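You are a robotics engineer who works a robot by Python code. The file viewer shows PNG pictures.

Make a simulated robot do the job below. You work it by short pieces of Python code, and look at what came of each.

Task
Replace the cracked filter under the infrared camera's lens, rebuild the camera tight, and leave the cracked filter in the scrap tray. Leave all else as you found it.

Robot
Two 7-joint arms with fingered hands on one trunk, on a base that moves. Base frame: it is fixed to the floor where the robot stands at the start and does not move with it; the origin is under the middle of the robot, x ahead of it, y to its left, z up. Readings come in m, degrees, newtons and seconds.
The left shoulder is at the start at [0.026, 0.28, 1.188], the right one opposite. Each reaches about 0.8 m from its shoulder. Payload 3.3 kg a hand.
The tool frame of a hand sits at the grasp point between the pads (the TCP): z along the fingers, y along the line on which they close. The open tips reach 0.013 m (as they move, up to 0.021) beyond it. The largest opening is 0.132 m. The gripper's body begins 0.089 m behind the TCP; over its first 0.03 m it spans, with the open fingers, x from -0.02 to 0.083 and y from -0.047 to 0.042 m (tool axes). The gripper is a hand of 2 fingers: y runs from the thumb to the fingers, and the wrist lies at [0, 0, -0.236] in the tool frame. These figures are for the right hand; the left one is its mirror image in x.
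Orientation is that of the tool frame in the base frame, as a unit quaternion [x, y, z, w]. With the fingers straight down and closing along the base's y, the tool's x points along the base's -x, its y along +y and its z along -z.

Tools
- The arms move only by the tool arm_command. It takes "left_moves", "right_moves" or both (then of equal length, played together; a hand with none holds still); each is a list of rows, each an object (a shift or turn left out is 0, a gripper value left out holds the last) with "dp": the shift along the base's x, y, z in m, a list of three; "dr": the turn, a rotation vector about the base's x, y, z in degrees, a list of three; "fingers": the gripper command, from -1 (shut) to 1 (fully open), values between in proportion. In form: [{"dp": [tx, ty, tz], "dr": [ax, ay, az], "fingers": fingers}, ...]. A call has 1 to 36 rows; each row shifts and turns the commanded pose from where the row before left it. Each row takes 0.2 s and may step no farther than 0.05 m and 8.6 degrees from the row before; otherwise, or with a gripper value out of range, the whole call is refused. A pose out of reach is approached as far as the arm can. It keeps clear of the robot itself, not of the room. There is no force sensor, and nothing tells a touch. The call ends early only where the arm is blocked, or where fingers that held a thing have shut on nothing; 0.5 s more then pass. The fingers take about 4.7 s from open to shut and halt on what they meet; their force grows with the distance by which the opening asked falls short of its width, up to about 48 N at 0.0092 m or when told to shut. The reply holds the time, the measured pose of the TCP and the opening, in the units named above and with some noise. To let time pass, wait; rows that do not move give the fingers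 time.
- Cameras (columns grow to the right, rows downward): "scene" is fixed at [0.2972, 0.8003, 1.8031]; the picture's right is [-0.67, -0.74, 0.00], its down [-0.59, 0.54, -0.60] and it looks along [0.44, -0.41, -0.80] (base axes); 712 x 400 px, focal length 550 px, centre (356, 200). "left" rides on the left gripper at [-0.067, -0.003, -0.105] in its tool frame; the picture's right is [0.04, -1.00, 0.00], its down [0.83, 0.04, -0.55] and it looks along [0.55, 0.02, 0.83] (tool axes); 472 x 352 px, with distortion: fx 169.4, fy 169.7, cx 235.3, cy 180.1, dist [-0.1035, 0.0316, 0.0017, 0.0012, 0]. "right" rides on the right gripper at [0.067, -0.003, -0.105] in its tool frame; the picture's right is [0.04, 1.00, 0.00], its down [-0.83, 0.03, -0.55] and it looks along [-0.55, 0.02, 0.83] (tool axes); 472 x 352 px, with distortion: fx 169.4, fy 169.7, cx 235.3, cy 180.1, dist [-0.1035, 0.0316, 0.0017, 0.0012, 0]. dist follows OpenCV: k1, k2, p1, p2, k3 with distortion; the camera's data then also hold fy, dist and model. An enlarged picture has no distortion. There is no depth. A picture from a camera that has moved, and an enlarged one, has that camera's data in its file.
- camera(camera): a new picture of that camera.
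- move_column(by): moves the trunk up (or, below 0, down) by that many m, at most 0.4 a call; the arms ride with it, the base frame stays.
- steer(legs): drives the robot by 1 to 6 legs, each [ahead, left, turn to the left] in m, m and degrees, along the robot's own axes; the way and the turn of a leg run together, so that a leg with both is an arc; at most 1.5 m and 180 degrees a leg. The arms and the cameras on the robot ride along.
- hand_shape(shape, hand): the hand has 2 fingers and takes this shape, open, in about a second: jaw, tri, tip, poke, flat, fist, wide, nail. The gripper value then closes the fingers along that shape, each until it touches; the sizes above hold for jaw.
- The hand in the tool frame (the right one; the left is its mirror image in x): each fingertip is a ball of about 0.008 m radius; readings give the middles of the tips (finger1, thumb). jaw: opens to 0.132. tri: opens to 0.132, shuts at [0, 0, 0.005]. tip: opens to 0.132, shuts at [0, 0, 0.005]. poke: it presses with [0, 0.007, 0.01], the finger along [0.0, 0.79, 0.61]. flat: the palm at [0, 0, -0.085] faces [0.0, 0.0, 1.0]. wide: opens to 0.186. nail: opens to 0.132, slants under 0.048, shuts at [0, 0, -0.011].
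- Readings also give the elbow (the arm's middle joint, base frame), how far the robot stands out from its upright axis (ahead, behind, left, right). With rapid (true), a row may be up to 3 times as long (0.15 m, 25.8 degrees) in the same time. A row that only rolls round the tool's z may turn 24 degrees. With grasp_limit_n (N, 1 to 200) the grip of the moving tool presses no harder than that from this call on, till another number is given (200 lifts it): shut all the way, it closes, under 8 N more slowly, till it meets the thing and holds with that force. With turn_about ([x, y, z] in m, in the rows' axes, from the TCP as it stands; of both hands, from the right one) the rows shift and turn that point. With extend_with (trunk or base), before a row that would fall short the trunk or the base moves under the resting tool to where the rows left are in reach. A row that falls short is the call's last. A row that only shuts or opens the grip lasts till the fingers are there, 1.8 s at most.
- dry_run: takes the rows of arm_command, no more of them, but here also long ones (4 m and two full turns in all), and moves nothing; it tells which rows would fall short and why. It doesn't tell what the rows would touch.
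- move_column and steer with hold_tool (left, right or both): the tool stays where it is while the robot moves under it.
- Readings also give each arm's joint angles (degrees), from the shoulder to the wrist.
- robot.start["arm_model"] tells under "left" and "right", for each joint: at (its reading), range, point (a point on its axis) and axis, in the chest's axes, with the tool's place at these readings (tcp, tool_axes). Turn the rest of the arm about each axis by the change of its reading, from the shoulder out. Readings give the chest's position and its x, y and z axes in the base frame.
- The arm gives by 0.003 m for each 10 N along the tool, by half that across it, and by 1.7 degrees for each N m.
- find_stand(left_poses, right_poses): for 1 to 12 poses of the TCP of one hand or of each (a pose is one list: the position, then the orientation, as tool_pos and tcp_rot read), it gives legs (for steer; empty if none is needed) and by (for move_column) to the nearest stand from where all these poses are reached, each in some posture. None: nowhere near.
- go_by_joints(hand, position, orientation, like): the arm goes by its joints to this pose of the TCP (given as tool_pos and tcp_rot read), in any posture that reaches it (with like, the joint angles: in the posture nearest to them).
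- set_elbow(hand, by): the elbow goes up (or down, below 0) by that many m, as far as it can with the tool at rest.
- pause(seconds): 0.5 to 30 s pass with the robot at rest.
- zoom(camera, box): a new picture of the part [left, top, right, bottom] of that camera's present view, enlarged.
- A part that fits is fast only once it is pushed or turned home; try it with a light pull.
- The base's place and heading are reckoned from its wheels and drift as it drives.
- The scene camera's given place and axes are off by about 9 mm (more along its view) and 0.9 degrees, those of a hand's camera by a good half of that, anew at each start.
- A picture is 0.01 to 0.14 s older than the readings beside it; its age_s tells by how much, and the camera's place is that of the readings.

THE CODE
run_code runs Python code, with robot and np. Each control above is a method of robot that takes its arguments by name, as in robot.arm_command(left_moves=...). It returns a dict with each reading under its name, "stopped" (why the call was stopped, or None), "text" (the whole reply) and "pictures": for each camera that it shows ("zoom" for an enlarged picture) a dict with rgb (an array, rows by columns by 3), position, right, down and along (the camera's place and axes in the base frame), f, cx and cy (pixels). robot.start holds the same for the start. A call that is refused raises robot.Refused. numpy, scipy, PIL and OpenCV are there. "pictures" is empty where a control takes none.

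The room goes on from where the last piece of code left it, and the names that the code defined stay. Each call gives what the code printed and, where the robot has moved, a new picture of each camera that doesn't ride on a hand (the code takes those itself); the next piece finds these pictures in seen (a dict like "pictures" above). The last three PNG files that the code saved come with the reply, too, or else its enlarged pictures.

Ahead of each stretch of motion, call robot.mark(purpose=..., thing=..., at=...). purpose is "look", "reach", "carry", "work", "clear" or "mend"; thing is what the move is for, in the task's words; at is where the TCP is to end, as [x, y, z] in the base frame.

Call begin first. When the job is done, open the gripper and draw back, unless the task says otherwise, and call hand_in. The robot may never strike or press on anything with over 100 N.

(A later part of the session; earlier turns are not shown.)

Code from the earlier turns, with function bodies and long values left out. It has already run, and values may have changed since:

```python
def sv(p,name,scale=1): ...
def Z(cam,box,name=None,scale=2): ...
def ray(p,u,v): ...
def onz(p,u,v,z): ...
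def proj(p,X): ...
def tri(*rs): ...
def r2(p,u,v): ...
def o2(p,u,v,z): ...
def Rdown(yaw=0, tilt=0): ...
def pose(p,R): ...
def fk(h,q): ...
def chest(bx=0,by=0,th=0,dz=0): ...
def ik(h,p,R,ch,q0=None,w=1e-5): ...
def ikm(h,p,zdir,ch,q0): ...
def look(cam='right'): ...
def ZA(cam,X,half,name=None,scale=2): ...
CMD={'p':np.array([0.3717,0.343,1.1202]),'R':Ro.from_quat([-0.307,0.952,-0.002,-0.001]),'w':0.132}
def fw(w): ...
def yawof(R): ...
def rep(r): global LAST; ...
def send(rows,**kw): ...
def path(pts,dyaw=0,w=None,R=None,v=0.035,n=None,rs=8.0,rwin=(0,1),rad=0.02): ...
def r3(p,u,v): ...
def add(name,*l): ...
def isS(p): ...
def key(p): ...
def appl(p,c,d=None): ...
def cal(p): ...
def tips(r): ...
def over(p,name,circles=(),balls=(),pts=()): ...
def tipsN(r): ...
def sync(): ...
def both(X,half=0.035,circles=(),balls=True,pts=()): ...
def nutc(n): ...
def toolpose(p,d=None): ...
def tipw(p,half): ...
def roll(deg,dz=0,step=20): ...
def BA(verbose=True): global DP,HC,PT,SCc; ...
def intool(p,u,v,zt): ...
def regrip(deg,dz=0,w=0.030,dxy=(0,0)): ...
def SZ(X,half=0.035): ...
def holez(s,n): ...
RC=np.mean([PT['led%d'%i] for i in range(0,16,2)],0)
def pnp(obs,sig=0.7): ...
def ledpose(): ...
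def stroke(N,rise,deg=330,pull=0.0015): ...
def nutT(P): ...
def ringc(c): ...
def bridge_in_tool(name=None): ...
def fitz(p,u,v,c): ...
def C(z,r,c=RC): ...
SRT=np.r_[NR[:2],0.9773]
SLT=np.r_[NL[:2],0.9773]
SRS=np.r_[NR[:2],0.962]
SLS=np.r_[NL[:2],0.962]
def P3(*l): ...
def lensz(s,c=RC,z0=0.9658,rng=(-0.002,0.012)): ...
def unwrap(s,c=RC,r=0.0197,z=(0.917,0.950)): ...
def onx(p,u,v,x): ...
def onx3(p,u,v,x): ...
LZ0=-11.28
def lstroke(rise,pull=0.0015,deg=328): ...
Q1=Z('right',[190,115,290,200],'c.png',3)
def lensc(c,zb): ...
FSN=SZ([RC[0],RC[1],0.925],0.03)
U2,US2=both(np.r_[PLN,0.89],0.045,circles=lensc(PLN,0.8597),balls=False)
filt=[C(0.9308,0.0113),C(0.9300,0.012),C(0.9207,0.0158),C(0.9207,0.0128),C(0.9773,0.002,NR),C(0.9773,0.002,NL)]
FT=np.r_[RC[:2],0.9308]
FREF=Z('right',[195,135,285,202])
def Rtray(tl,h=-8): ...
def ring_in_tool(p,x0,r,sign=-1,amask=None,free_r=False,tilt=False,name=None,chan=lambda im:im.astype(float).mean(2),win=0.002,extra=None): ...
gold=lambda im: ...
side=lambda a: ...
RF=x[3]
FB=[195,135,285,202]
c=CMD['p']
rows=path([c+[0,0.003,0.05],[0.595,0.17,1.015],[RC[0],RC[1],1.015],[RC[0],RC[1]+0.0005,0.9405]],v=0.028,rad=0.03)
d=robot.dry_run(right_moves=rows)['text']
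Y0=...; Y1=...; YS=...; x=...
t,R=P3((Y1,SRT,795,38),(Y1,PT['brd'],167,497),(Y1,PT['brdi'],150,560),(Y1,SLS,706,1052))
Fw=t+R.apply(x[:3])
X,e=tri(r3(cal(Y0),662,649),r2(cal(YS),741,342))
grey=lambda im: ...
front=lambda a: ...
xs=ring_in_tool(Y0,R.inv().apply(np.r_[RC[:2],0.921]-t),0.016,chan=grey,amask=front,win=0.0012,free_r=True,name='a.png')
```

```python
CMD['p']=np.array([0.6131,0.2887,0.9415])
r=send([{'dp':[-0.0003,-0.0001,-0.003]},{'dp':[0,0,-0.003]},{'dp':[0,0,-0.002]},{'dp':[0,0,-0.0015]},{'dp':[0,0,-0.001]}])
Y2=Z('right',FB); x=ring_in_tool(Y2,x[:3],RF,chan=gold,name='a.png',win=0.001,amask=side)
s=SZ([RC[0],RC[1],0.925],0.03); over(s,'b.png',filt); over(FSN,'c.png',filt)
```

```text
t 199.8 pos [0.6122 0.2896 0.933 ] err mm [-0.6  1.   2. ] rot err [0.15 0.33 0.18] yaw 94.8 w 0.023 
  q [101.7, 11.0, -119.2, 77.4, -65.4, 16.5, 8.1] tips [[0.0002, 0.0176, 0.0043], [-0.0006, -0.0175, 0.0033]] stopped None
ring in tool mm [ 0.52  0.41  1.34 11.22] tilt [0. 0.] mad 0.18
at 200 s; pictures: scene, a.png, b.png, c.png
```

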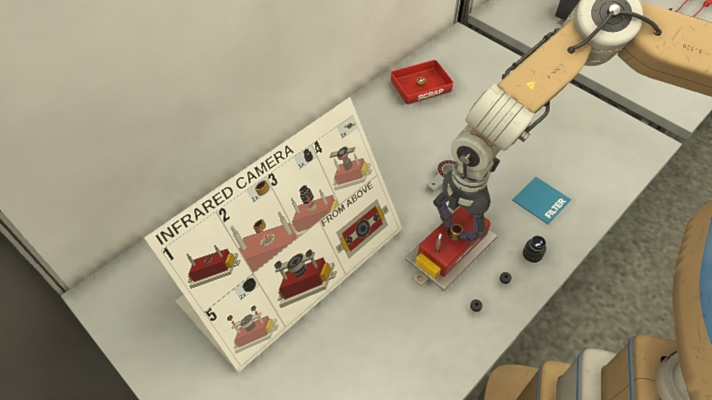

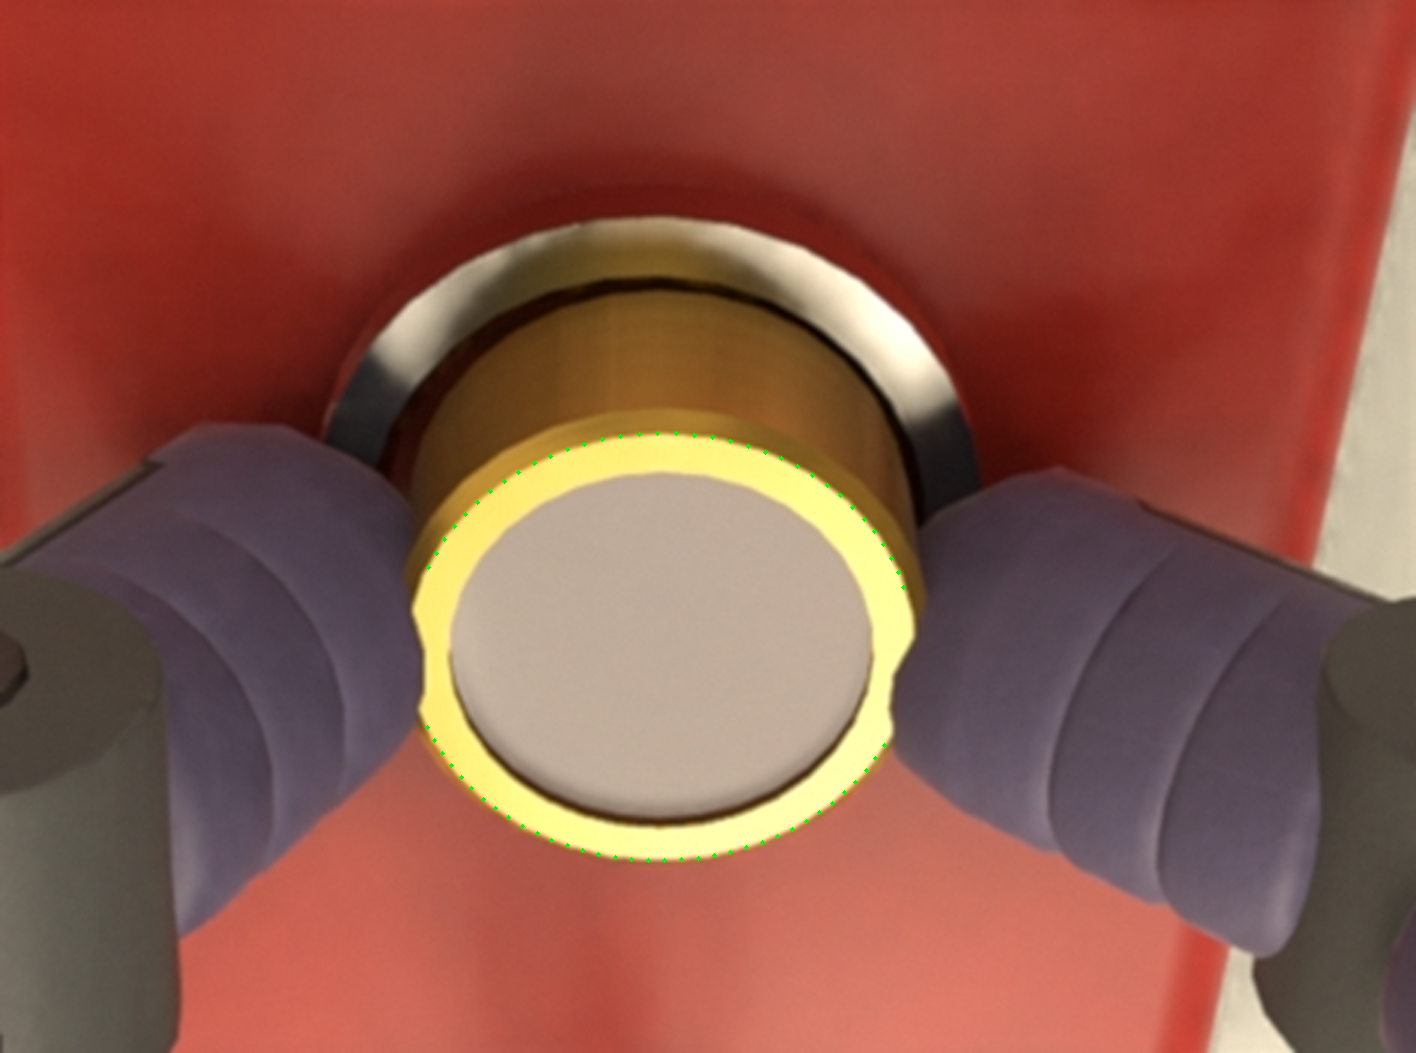

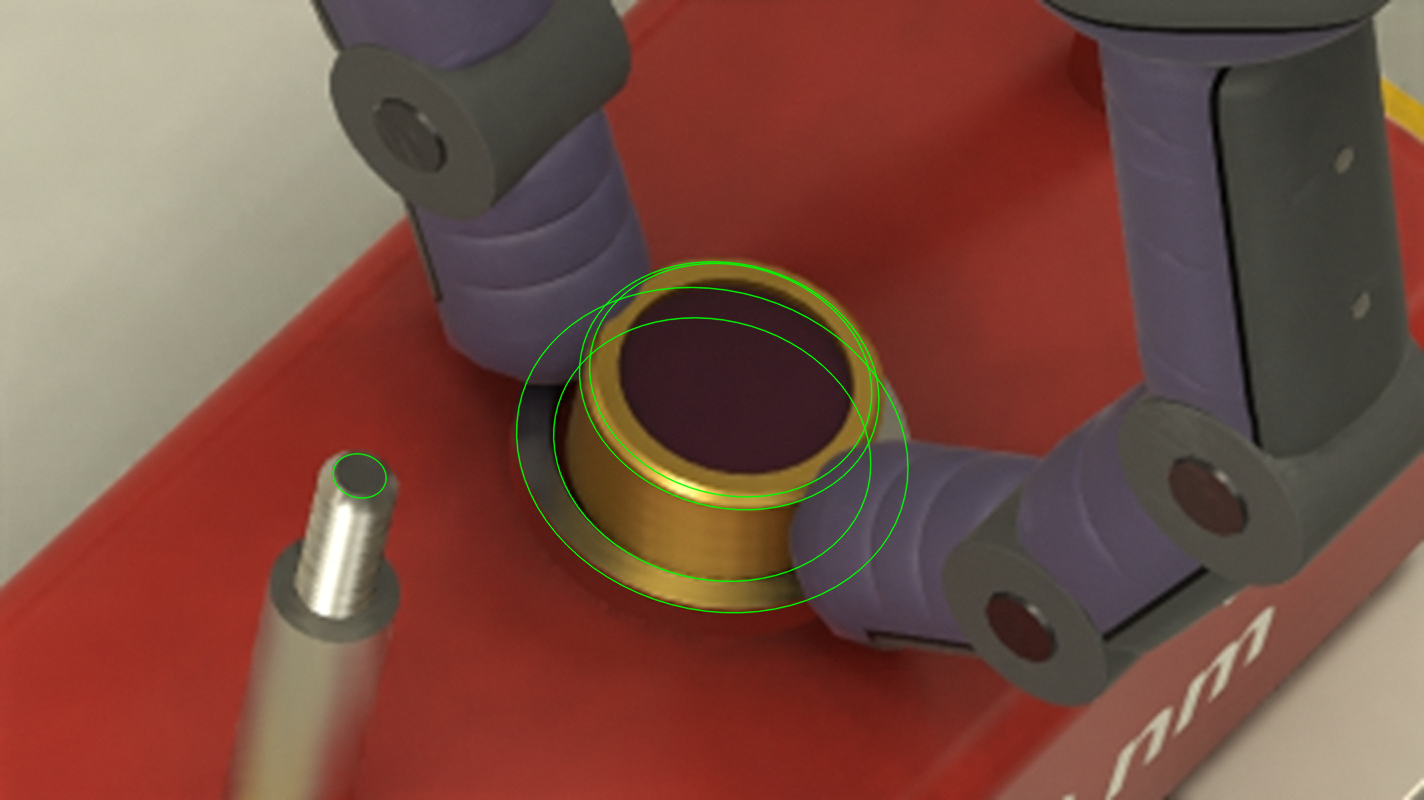

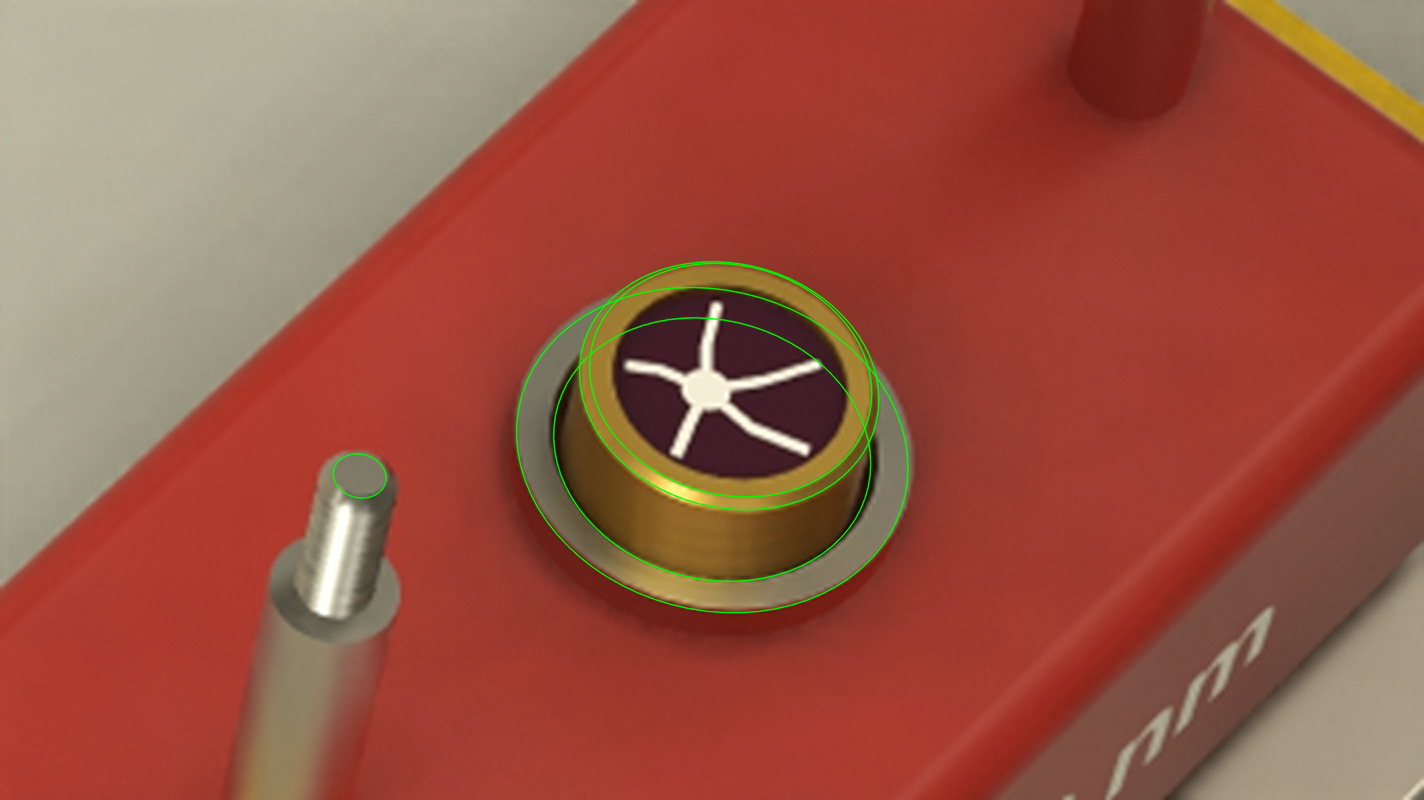

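```python
r=send([{'dp':[0.0002,-0.0004,-0.0007]},{'dp':[0,0,-0.0005]},{},{'fingers':fw(0.036)}])
Y3=Z('right',FB); x=ring_in_tool(Y3,x[:3],RF,chan=gold,name='a.png',win=0.001)
s=SZ([RC[0],RC[1],0.925],0.03); over(s,'b.png',filt)
```

```text
t 201.7 pos [0.6136 0.2892 0.9314] err mm [0.6 1.  1.6] rot err [0.08 0.08 0.18] yaw 94.8 w 0.0392 
  q [101.5, 11.0, -119.3, 77.3, -65.3, 16.2, 8.1] tips [[0.0003, 0.024, 0.0042], [-0.0003, -0.0268, 0.0036]] stopped None
ring in tool mm [ 0.36  0.6   0.83 11.22] tilt [0. 0.] mad 0.10
at 202 s; pictures: scene, a.png, b.png
```

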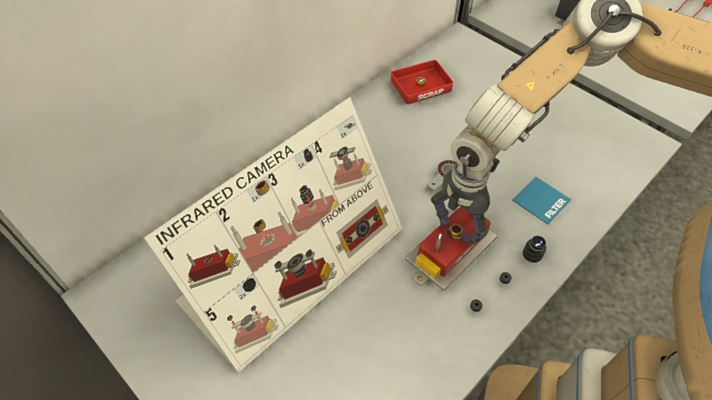

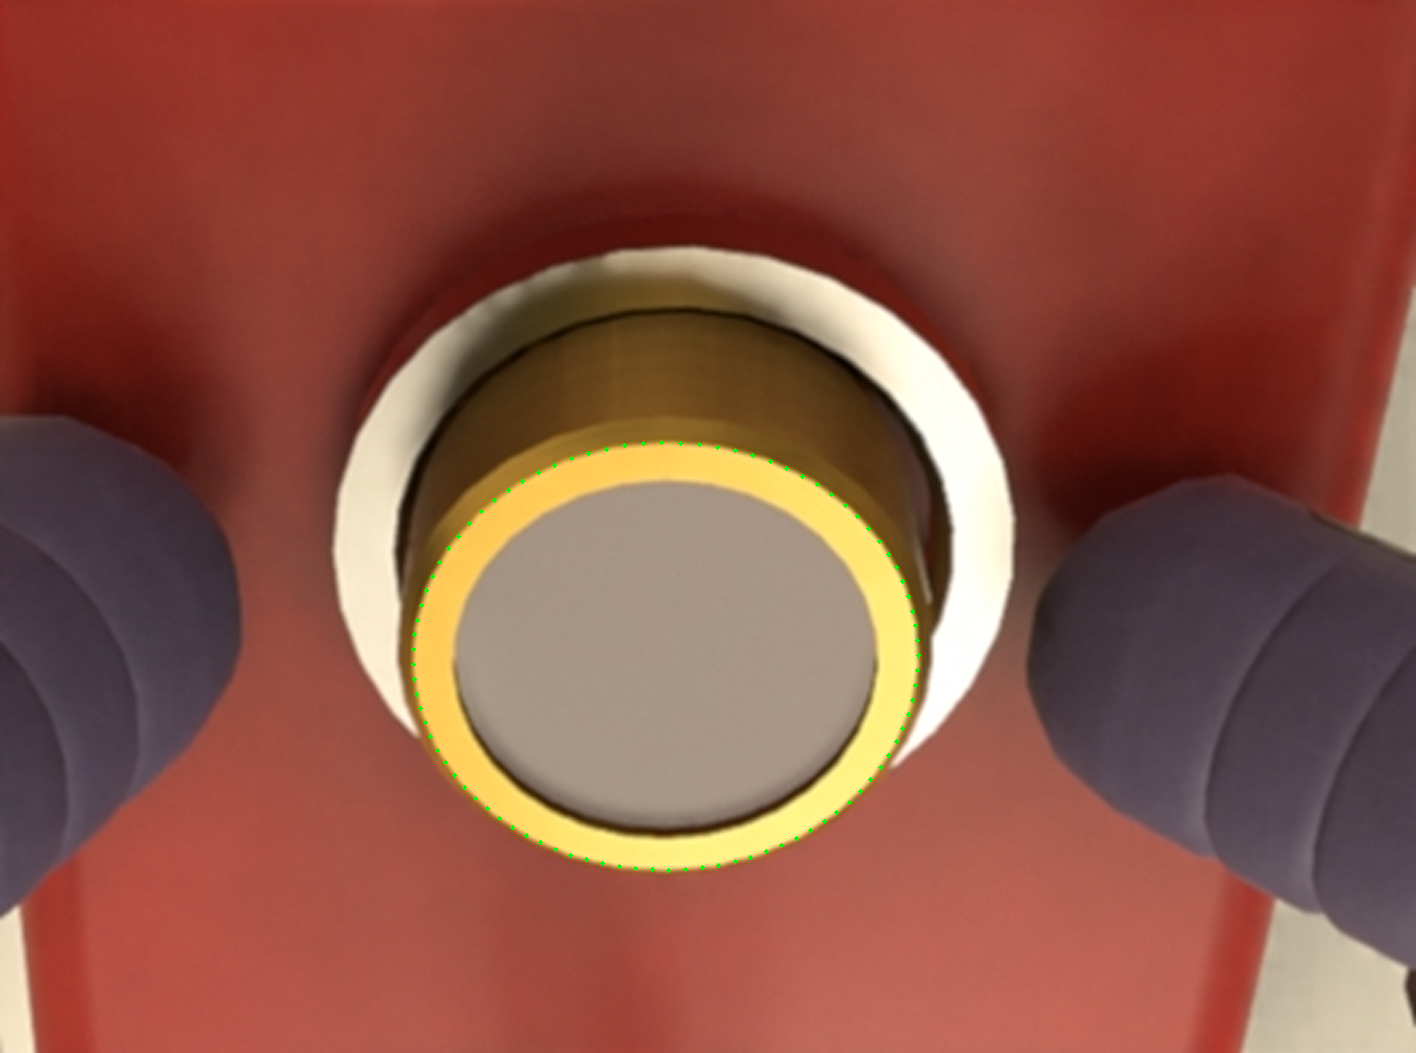

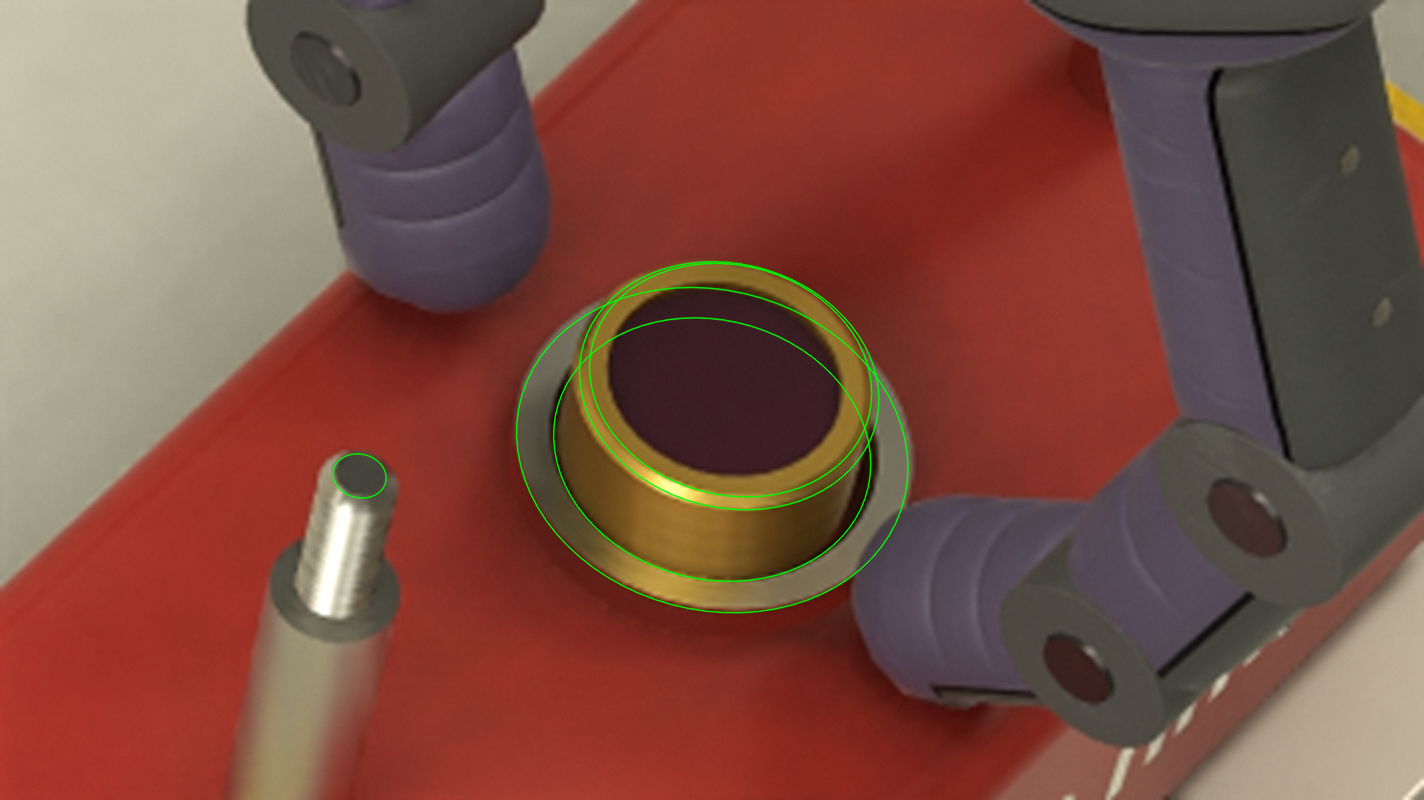

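```python
red=lambda im: np.clip(im[...,0].astype(float),0,110)
t,R=toolpose(Q1); xq=R.inv().apply(np.array([0.6117,0.2891,1.0208])-t)
xl=ring_in_tool(Q1,xq,0.0117,sign=1,chan=red,free_r=True,win=0.001); RL=xl[3]
xu=ring_in_tool(U2,xl[:3],RL,sign=1,chan=red,win=0.001); t,R=toolpose(U2); LP=t+R.apply(xu[:3]); print(LP)
LP=(LP+[0.5002,0.1737,0.9075])/2
CMD['p']=np.array([0.6135,0.2883,0.9314])
robot.mark(purpose='reach',thing='lens',at=[LP[0],LP[1],0.9055])
c=CMD['p']
rows=path([[c[0],c[1],1.005],[0.55,0.25,1.012],[LP[0],LP[1],0.98],[LP[0],LP[1],0.9057]],dyaw=75,rwin=(0.25,0.95),v=0.03,rad=0.03)
for w in rows[3:]: w['fingers']=fw(0.040)
r=send(rows)
LB=[190,115,290,200]
p=Z('right',LB); x=ring_in_tool(p,[0,0,-0.002],RL,sign=1,chan=red,win=0.0015,name='a.png',extra=[(0.0173,0.0197),(0.0478,0.0197)])
s=SZ([RC[0],RC[1],0.925],0.03); over(s,'b.png',filt)
```

```text
ring in tool mm [-0.39  0.11 -3.41 11.74] tilt [0. 0.] mad 0.08
ring in tool mm [ 0.1   0.24 -4.36 11.74] tilt [0. 0.] mad 0.09
[0.5017 0.1724 0.9074]
t 205.6 pos [0.4998 0.1724 0.9031] err mm [-1.2 -0.6 -2.6] rot err [-0.32  0.26  0.3 ] yaw 169.9 w 0.0406 
  q [101.0, 23.7, -120.5, 124.6, -62.9, -6.2, -37.4] tips [[0.0007, 0.0265, 0.0049], [-0.0002, -0.0284, 0.0041]] stopped None
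ring in tool mm [ 0.89 -1.11 -5.88 11.74] tilt [0. 0.] mad 0.11
at 206 s; pictures: scene, a.png, b.png
```

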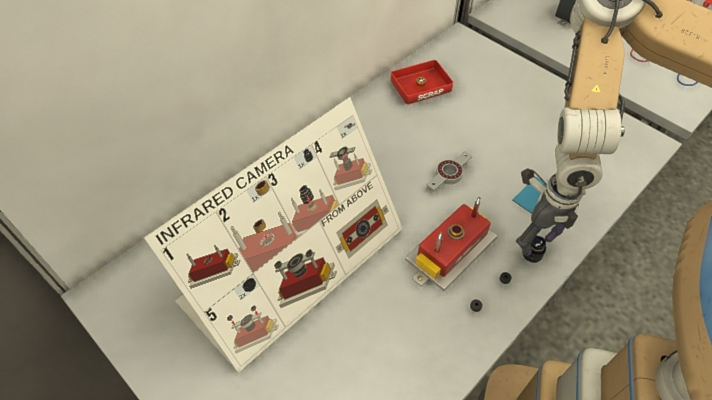

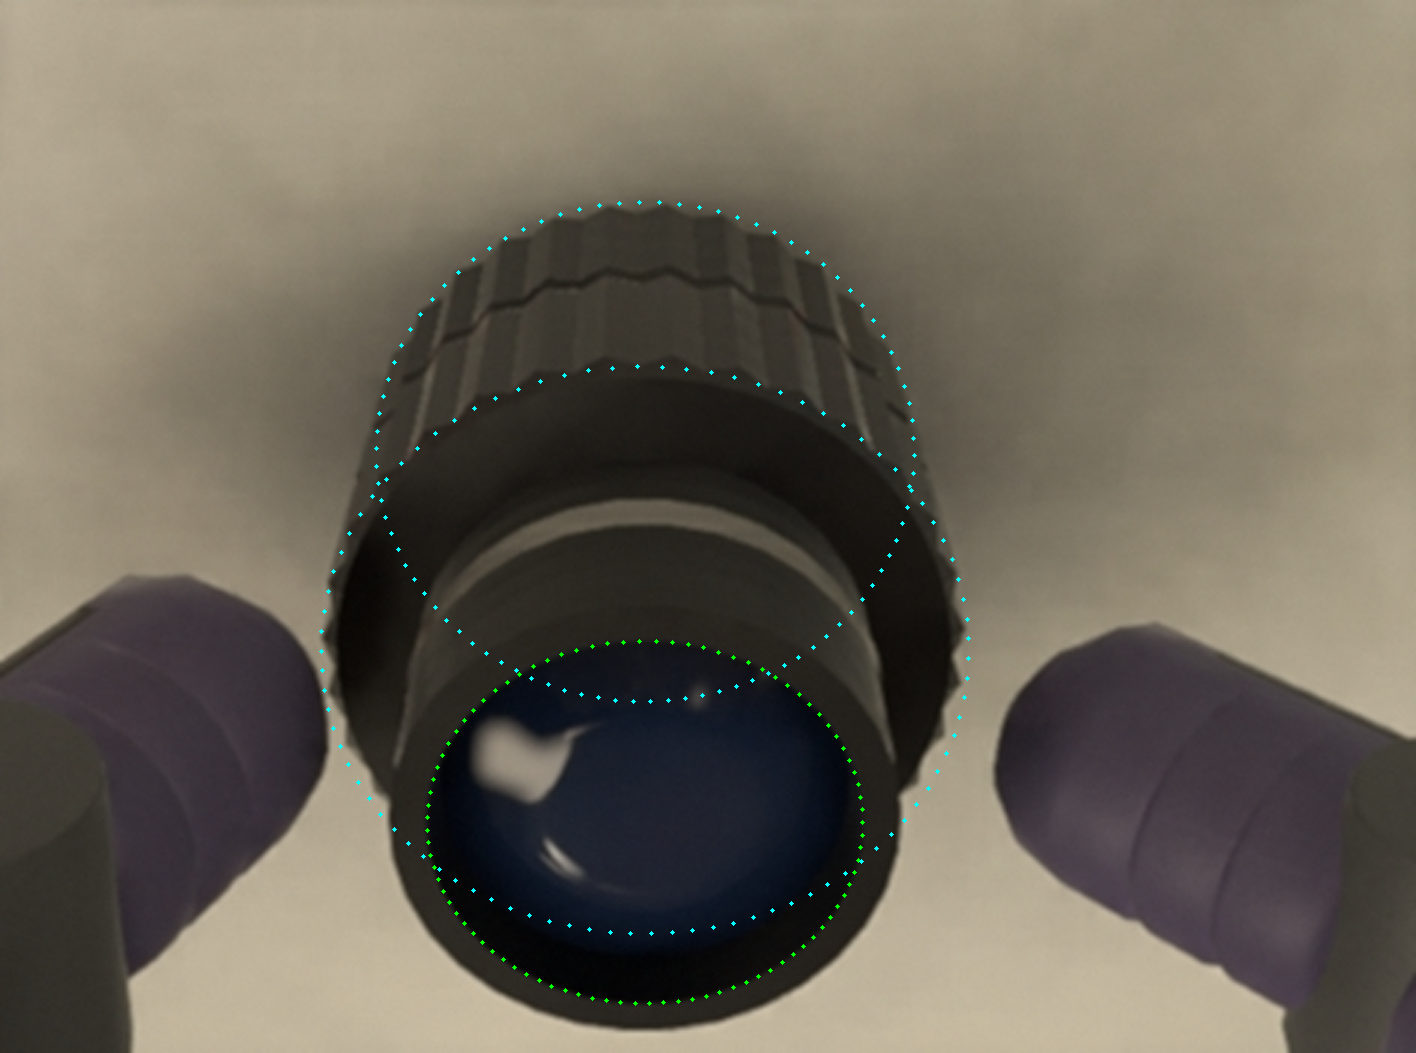

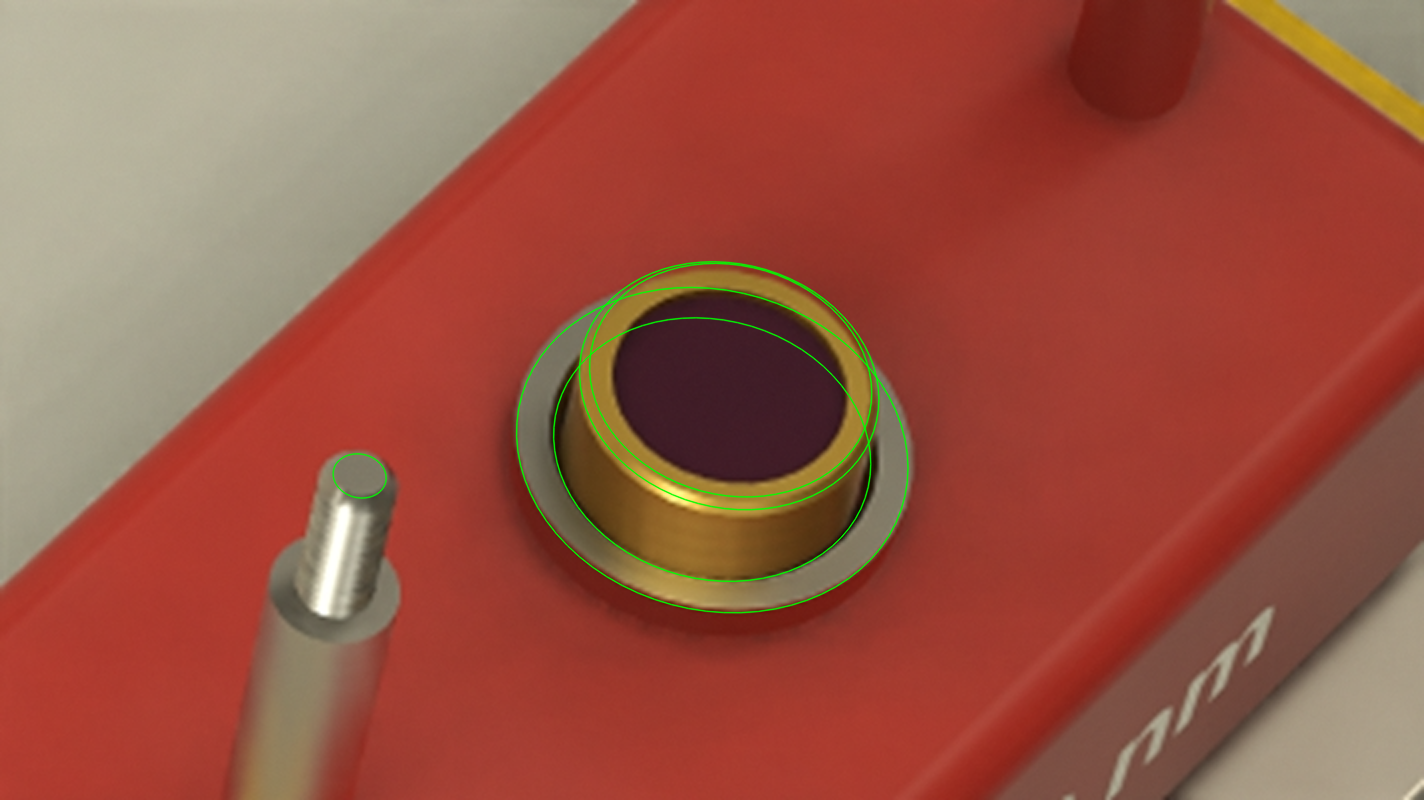

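```python
t,R=toolpose(p); t=(t+np.array(LAST['right_tool_pos']))/2; CMD['p']=t.copy(); print(t)
d=R.apply(x[:3]-[-0.0002,0.0002,-0.002])
r=send([{'dp':d.tolist(),'fingers':fw(0.034)},{},{'fingers':-1}],grasp_limit_n=18)
x=ring_in_tool(Z('right',LB),[0,0,-0.002],RL,sign=1,chan=red,win=0.0015)
if np.abs(x[:2]).max()<0.0015:
    robot.mark(purpose='carry',thing='lens',at=[RC[0],RC[1],0.966])
    c=CMD['p']
    rows=path([[c[0],c[1],1.02],[0.55,0.26,1.036],[RC[0],RC[1],1.03],[RC[0],RC[1],0.9835]],dyaw=100.4,rwin=(0.1,0.9),v=0.028,rad=0.03)
    r=send(rows)
    Z0=Z('right',LB); x=ring_in_tool(Z0,x[:3],RL,sign=1,chan=red,win=0.0015,name='c.png',extra=[(0.0173,0.0197),(0.0478,0.0197)])
    Z1,ZS=both(np.r_[RC[:2],0.965],0.06,circles=filt[2:],balls=False); print(toolpose(Z1)[0])
    ZS=SZ([RC[0],RC[1],0.955],0.035); over(ZS,'b.png',filt[2:])
```

```text
[0.4993 0.1723 0.903 ]
t 207.5 pos [0.5004 0.1736 0.9057] err mm [-0.2  0.2 -1.2] rot err [-0.21  0.25  0.3 ] yaw 169.9 w 0.0233 
  q [102.5, 23.5, -121.4, 124.7, -61.8, -5.3, -37.3] tips [[-0.0003, 0.019, 0.0048], [0.0009, -0.0194, 0.0042]] stopped None
ring in tool mm [-0.77  0.28 -3.17 11.74] tilt [0. 0.] mad 0.08
t 211.9 pos [0.614  0.2878 0.9837] err mm [1.4 0.4 0.2] rot err [-0.24 -0.24  0.49] yaw -89.5 w 0.0233 
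  q [114.3, 8.5, -129.8, 83.1, -56.8, 27.1, -160.2] tips [[-0.0003, 0.019, 0.0048], [0.0009, -0.0194, 0.0042]] stopped None
ring in tool mm [-0.86  0.26 -3.05 11.74] tilt [0. 0.] mad 0.11
[0.6145 0.2887 0.9818]
at 212 s; pictures: scene, c.png, a.png, b.png
```

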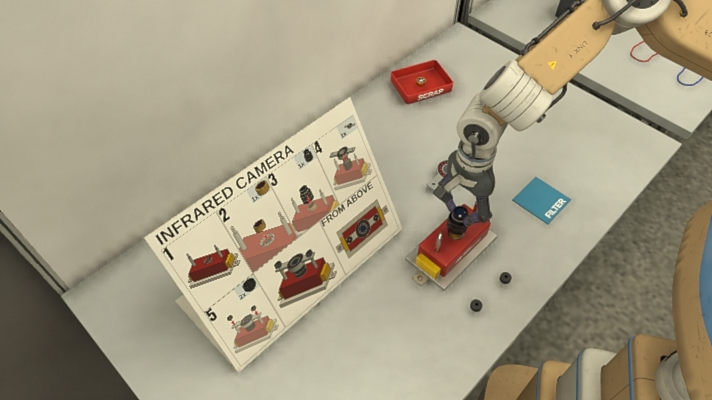

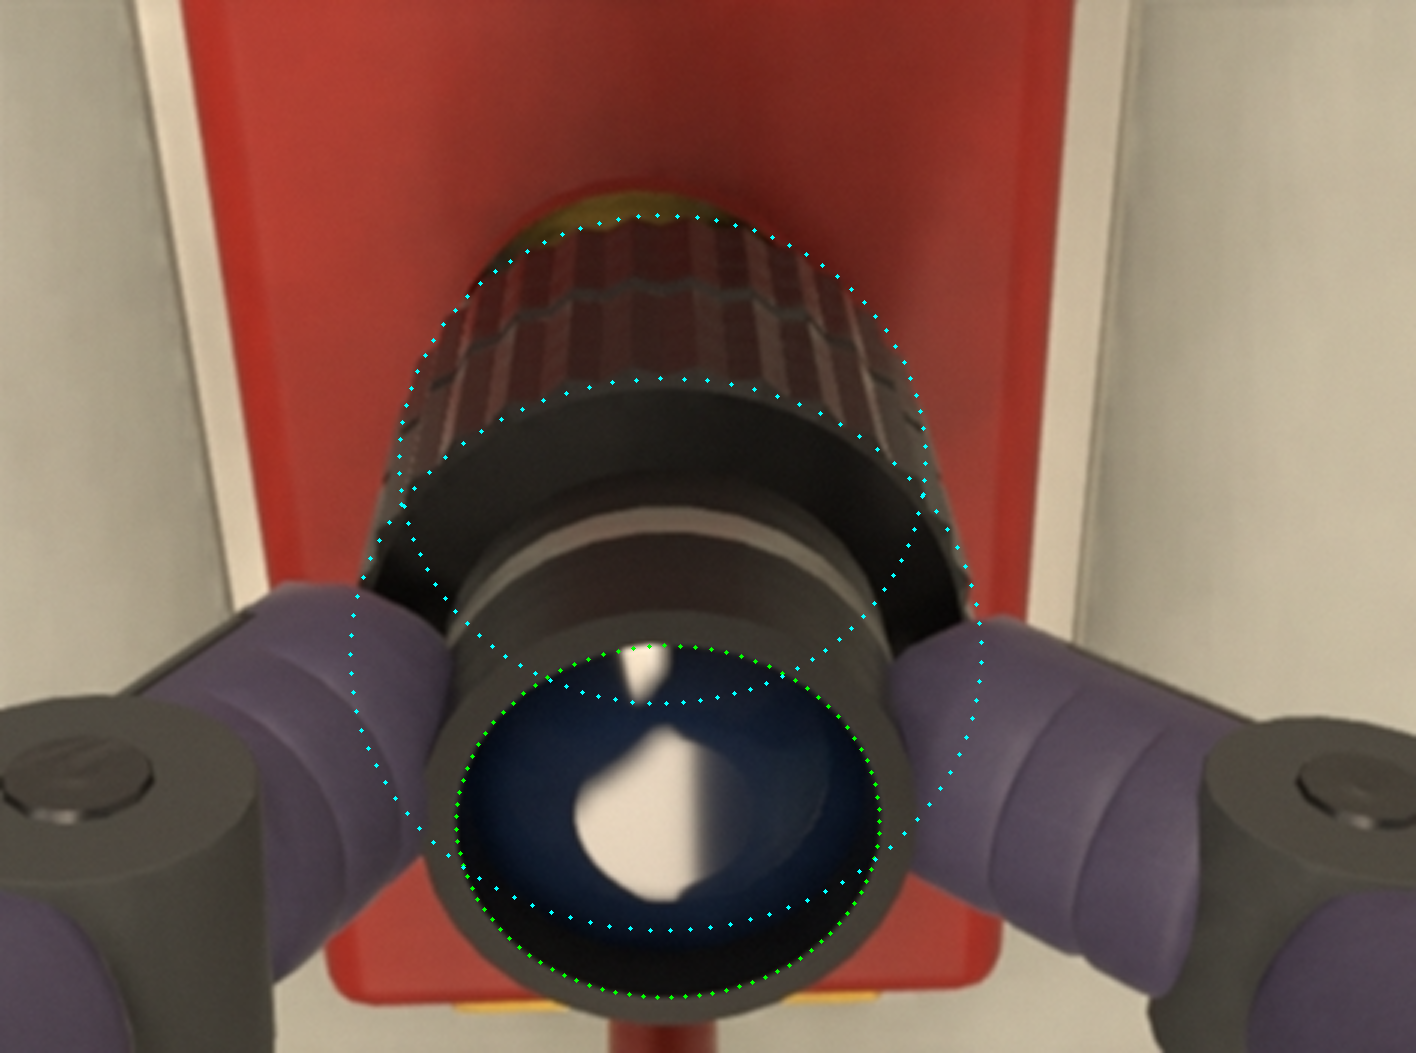

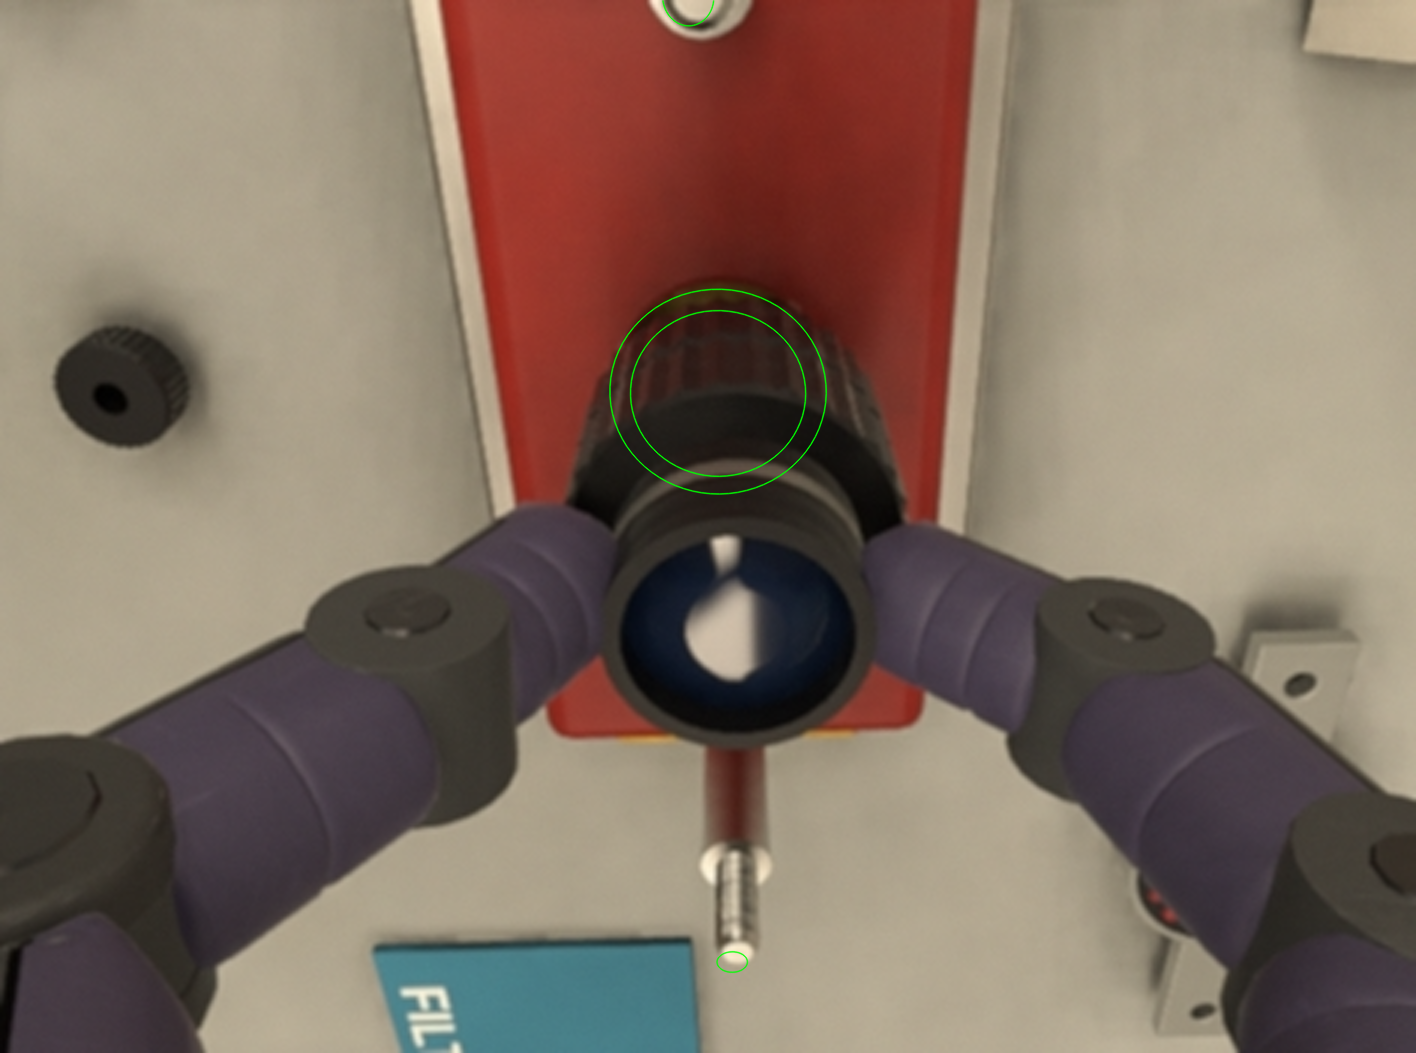

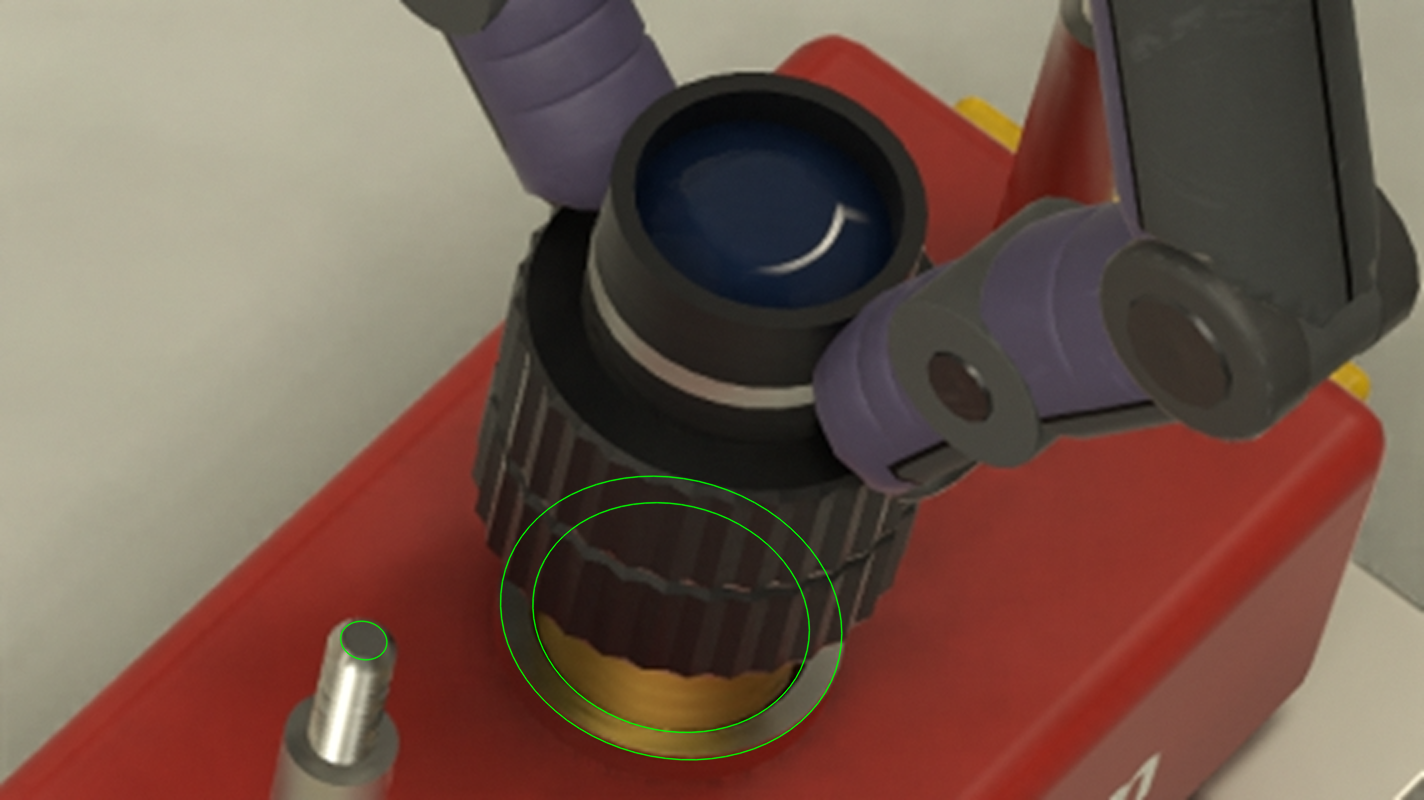

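```python
Z2=ZA('right',SLS,0.025); over(Z2,'a.png',filt[2:])
t,R=P3((Z1,SRT,737,954),(Z1,SRS,736,863),(Z1,PT['brd'],1304,48))
LT=np.r_[RC[:2],0.9658]
print(t,(t+R.apply(x[:3])-LT)*1000,R.apply([0,0,1]))
q=cal(Z0); uv=proj(q,t+R.apply(x[:3]))
X,e=tri(ray(q,*uv),r2(cal(ZS),769,199)); print((X-LT)*1000,e)
```

```text
pnp n 3 rms 1.09 d [-0.5 -0.5  1.2 -0.7 -0.4 -0.6]
[0.614  0.2881 0.983 ] [ 1.6461 -0.0956 20.2834] [ 0.0029 -0.0048 -1.    ]
[ 1.6844 -0.6011 19.4717] [3.650821118421982e-05, 3.650821118411456e-05]
at 212 s; pictures: a.png
```

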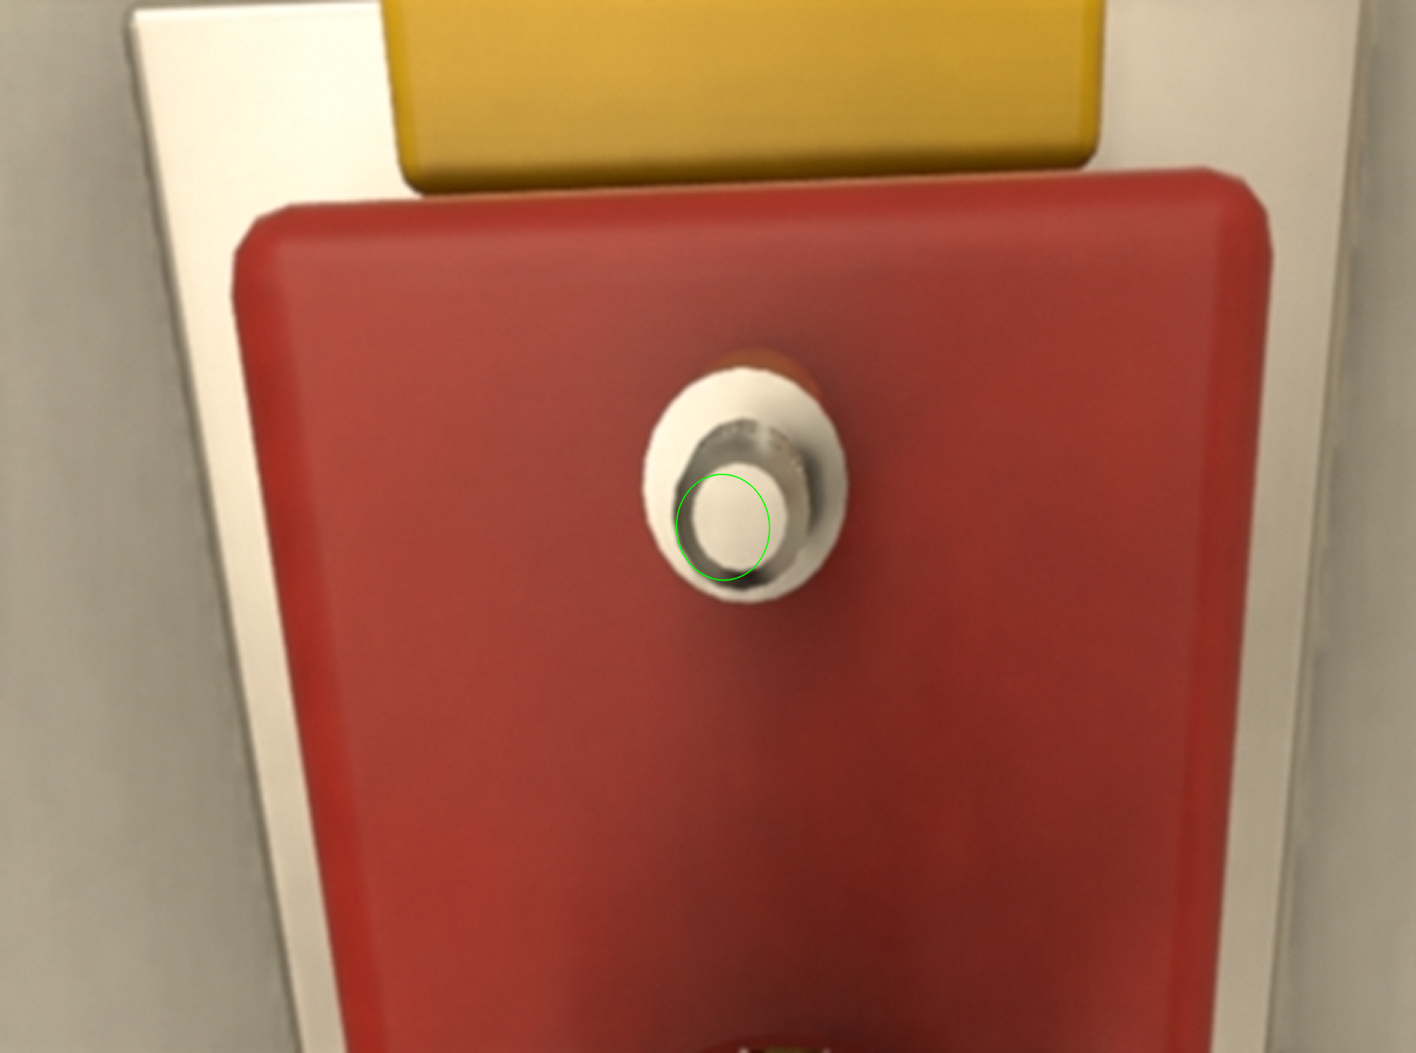

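```python
t,R=P3((Z1,SRT,737,954),(Z1,SRS,736,863),(Z1,PT['brd'],1304,48),(Z2,SLT,740,516),(Z2,SLS,745,485),(Z2,PT['plL1'],136,18))
o=t+R.apply(x[:3])-LT; print(o*1000); CMD['p']=t.copy()
o=(o+(X-LT))/2
r=send([{'dp':[-o[0],-o[1],-0.002]},{'dp':[0,0,-0.003]},{'dp':[0,0,-0.004]},{'dp':[0,0,-0.003]},{'dp':[0,0,-(o[2]-0.012-0.0055)]}])
def lens_now():
    p=Z('right',LB); xx=ring_in_tool(p,x[:3],RL,sign=1,chan=red,win=0.0015,name='a.png',extra=[(0.0173,0.0197),(0.0478,0.0197)])
    s=SZ([RC[0],RC[1],0.945],0.032); z=lensz(s)[0]-LZ0; print('lens rise',z); over(s,'b.png',lensc(RC,0.918+z/1000)); return z,s
z,s=lens_now()
Z2=ZA('right',SLS,0.025); sv(Z2,'c.png',3)
```

```text
pnp n 6 rms 0.88 d [-0.7 -0.4  1.5 -0.4  0.  -0.3]
[ 1.4681  0.0575 20.5955]
t 213.2 pos [0.6125 0.288  0.9699] err mm [ 0.2 -0.6  1.1] rot err [-0.24 -0.24  0.49] yaw -89.5 w 0.0233 
  q [112.4, 8.2, -130.1, 83.0, -55.9, 25.4, -159.7] tips [[-0.0003, 0.019, 0.0048], [0.0009, -0.0194, 0.0042]] stopped None
ring in tool mm [-0.85  0.26 -3.07 11.74] tilt [0. 0.] mad 0.09
lens rise 4.640999999999999
at 213 s; pictures: scene, a.png, b.png, c.png
```

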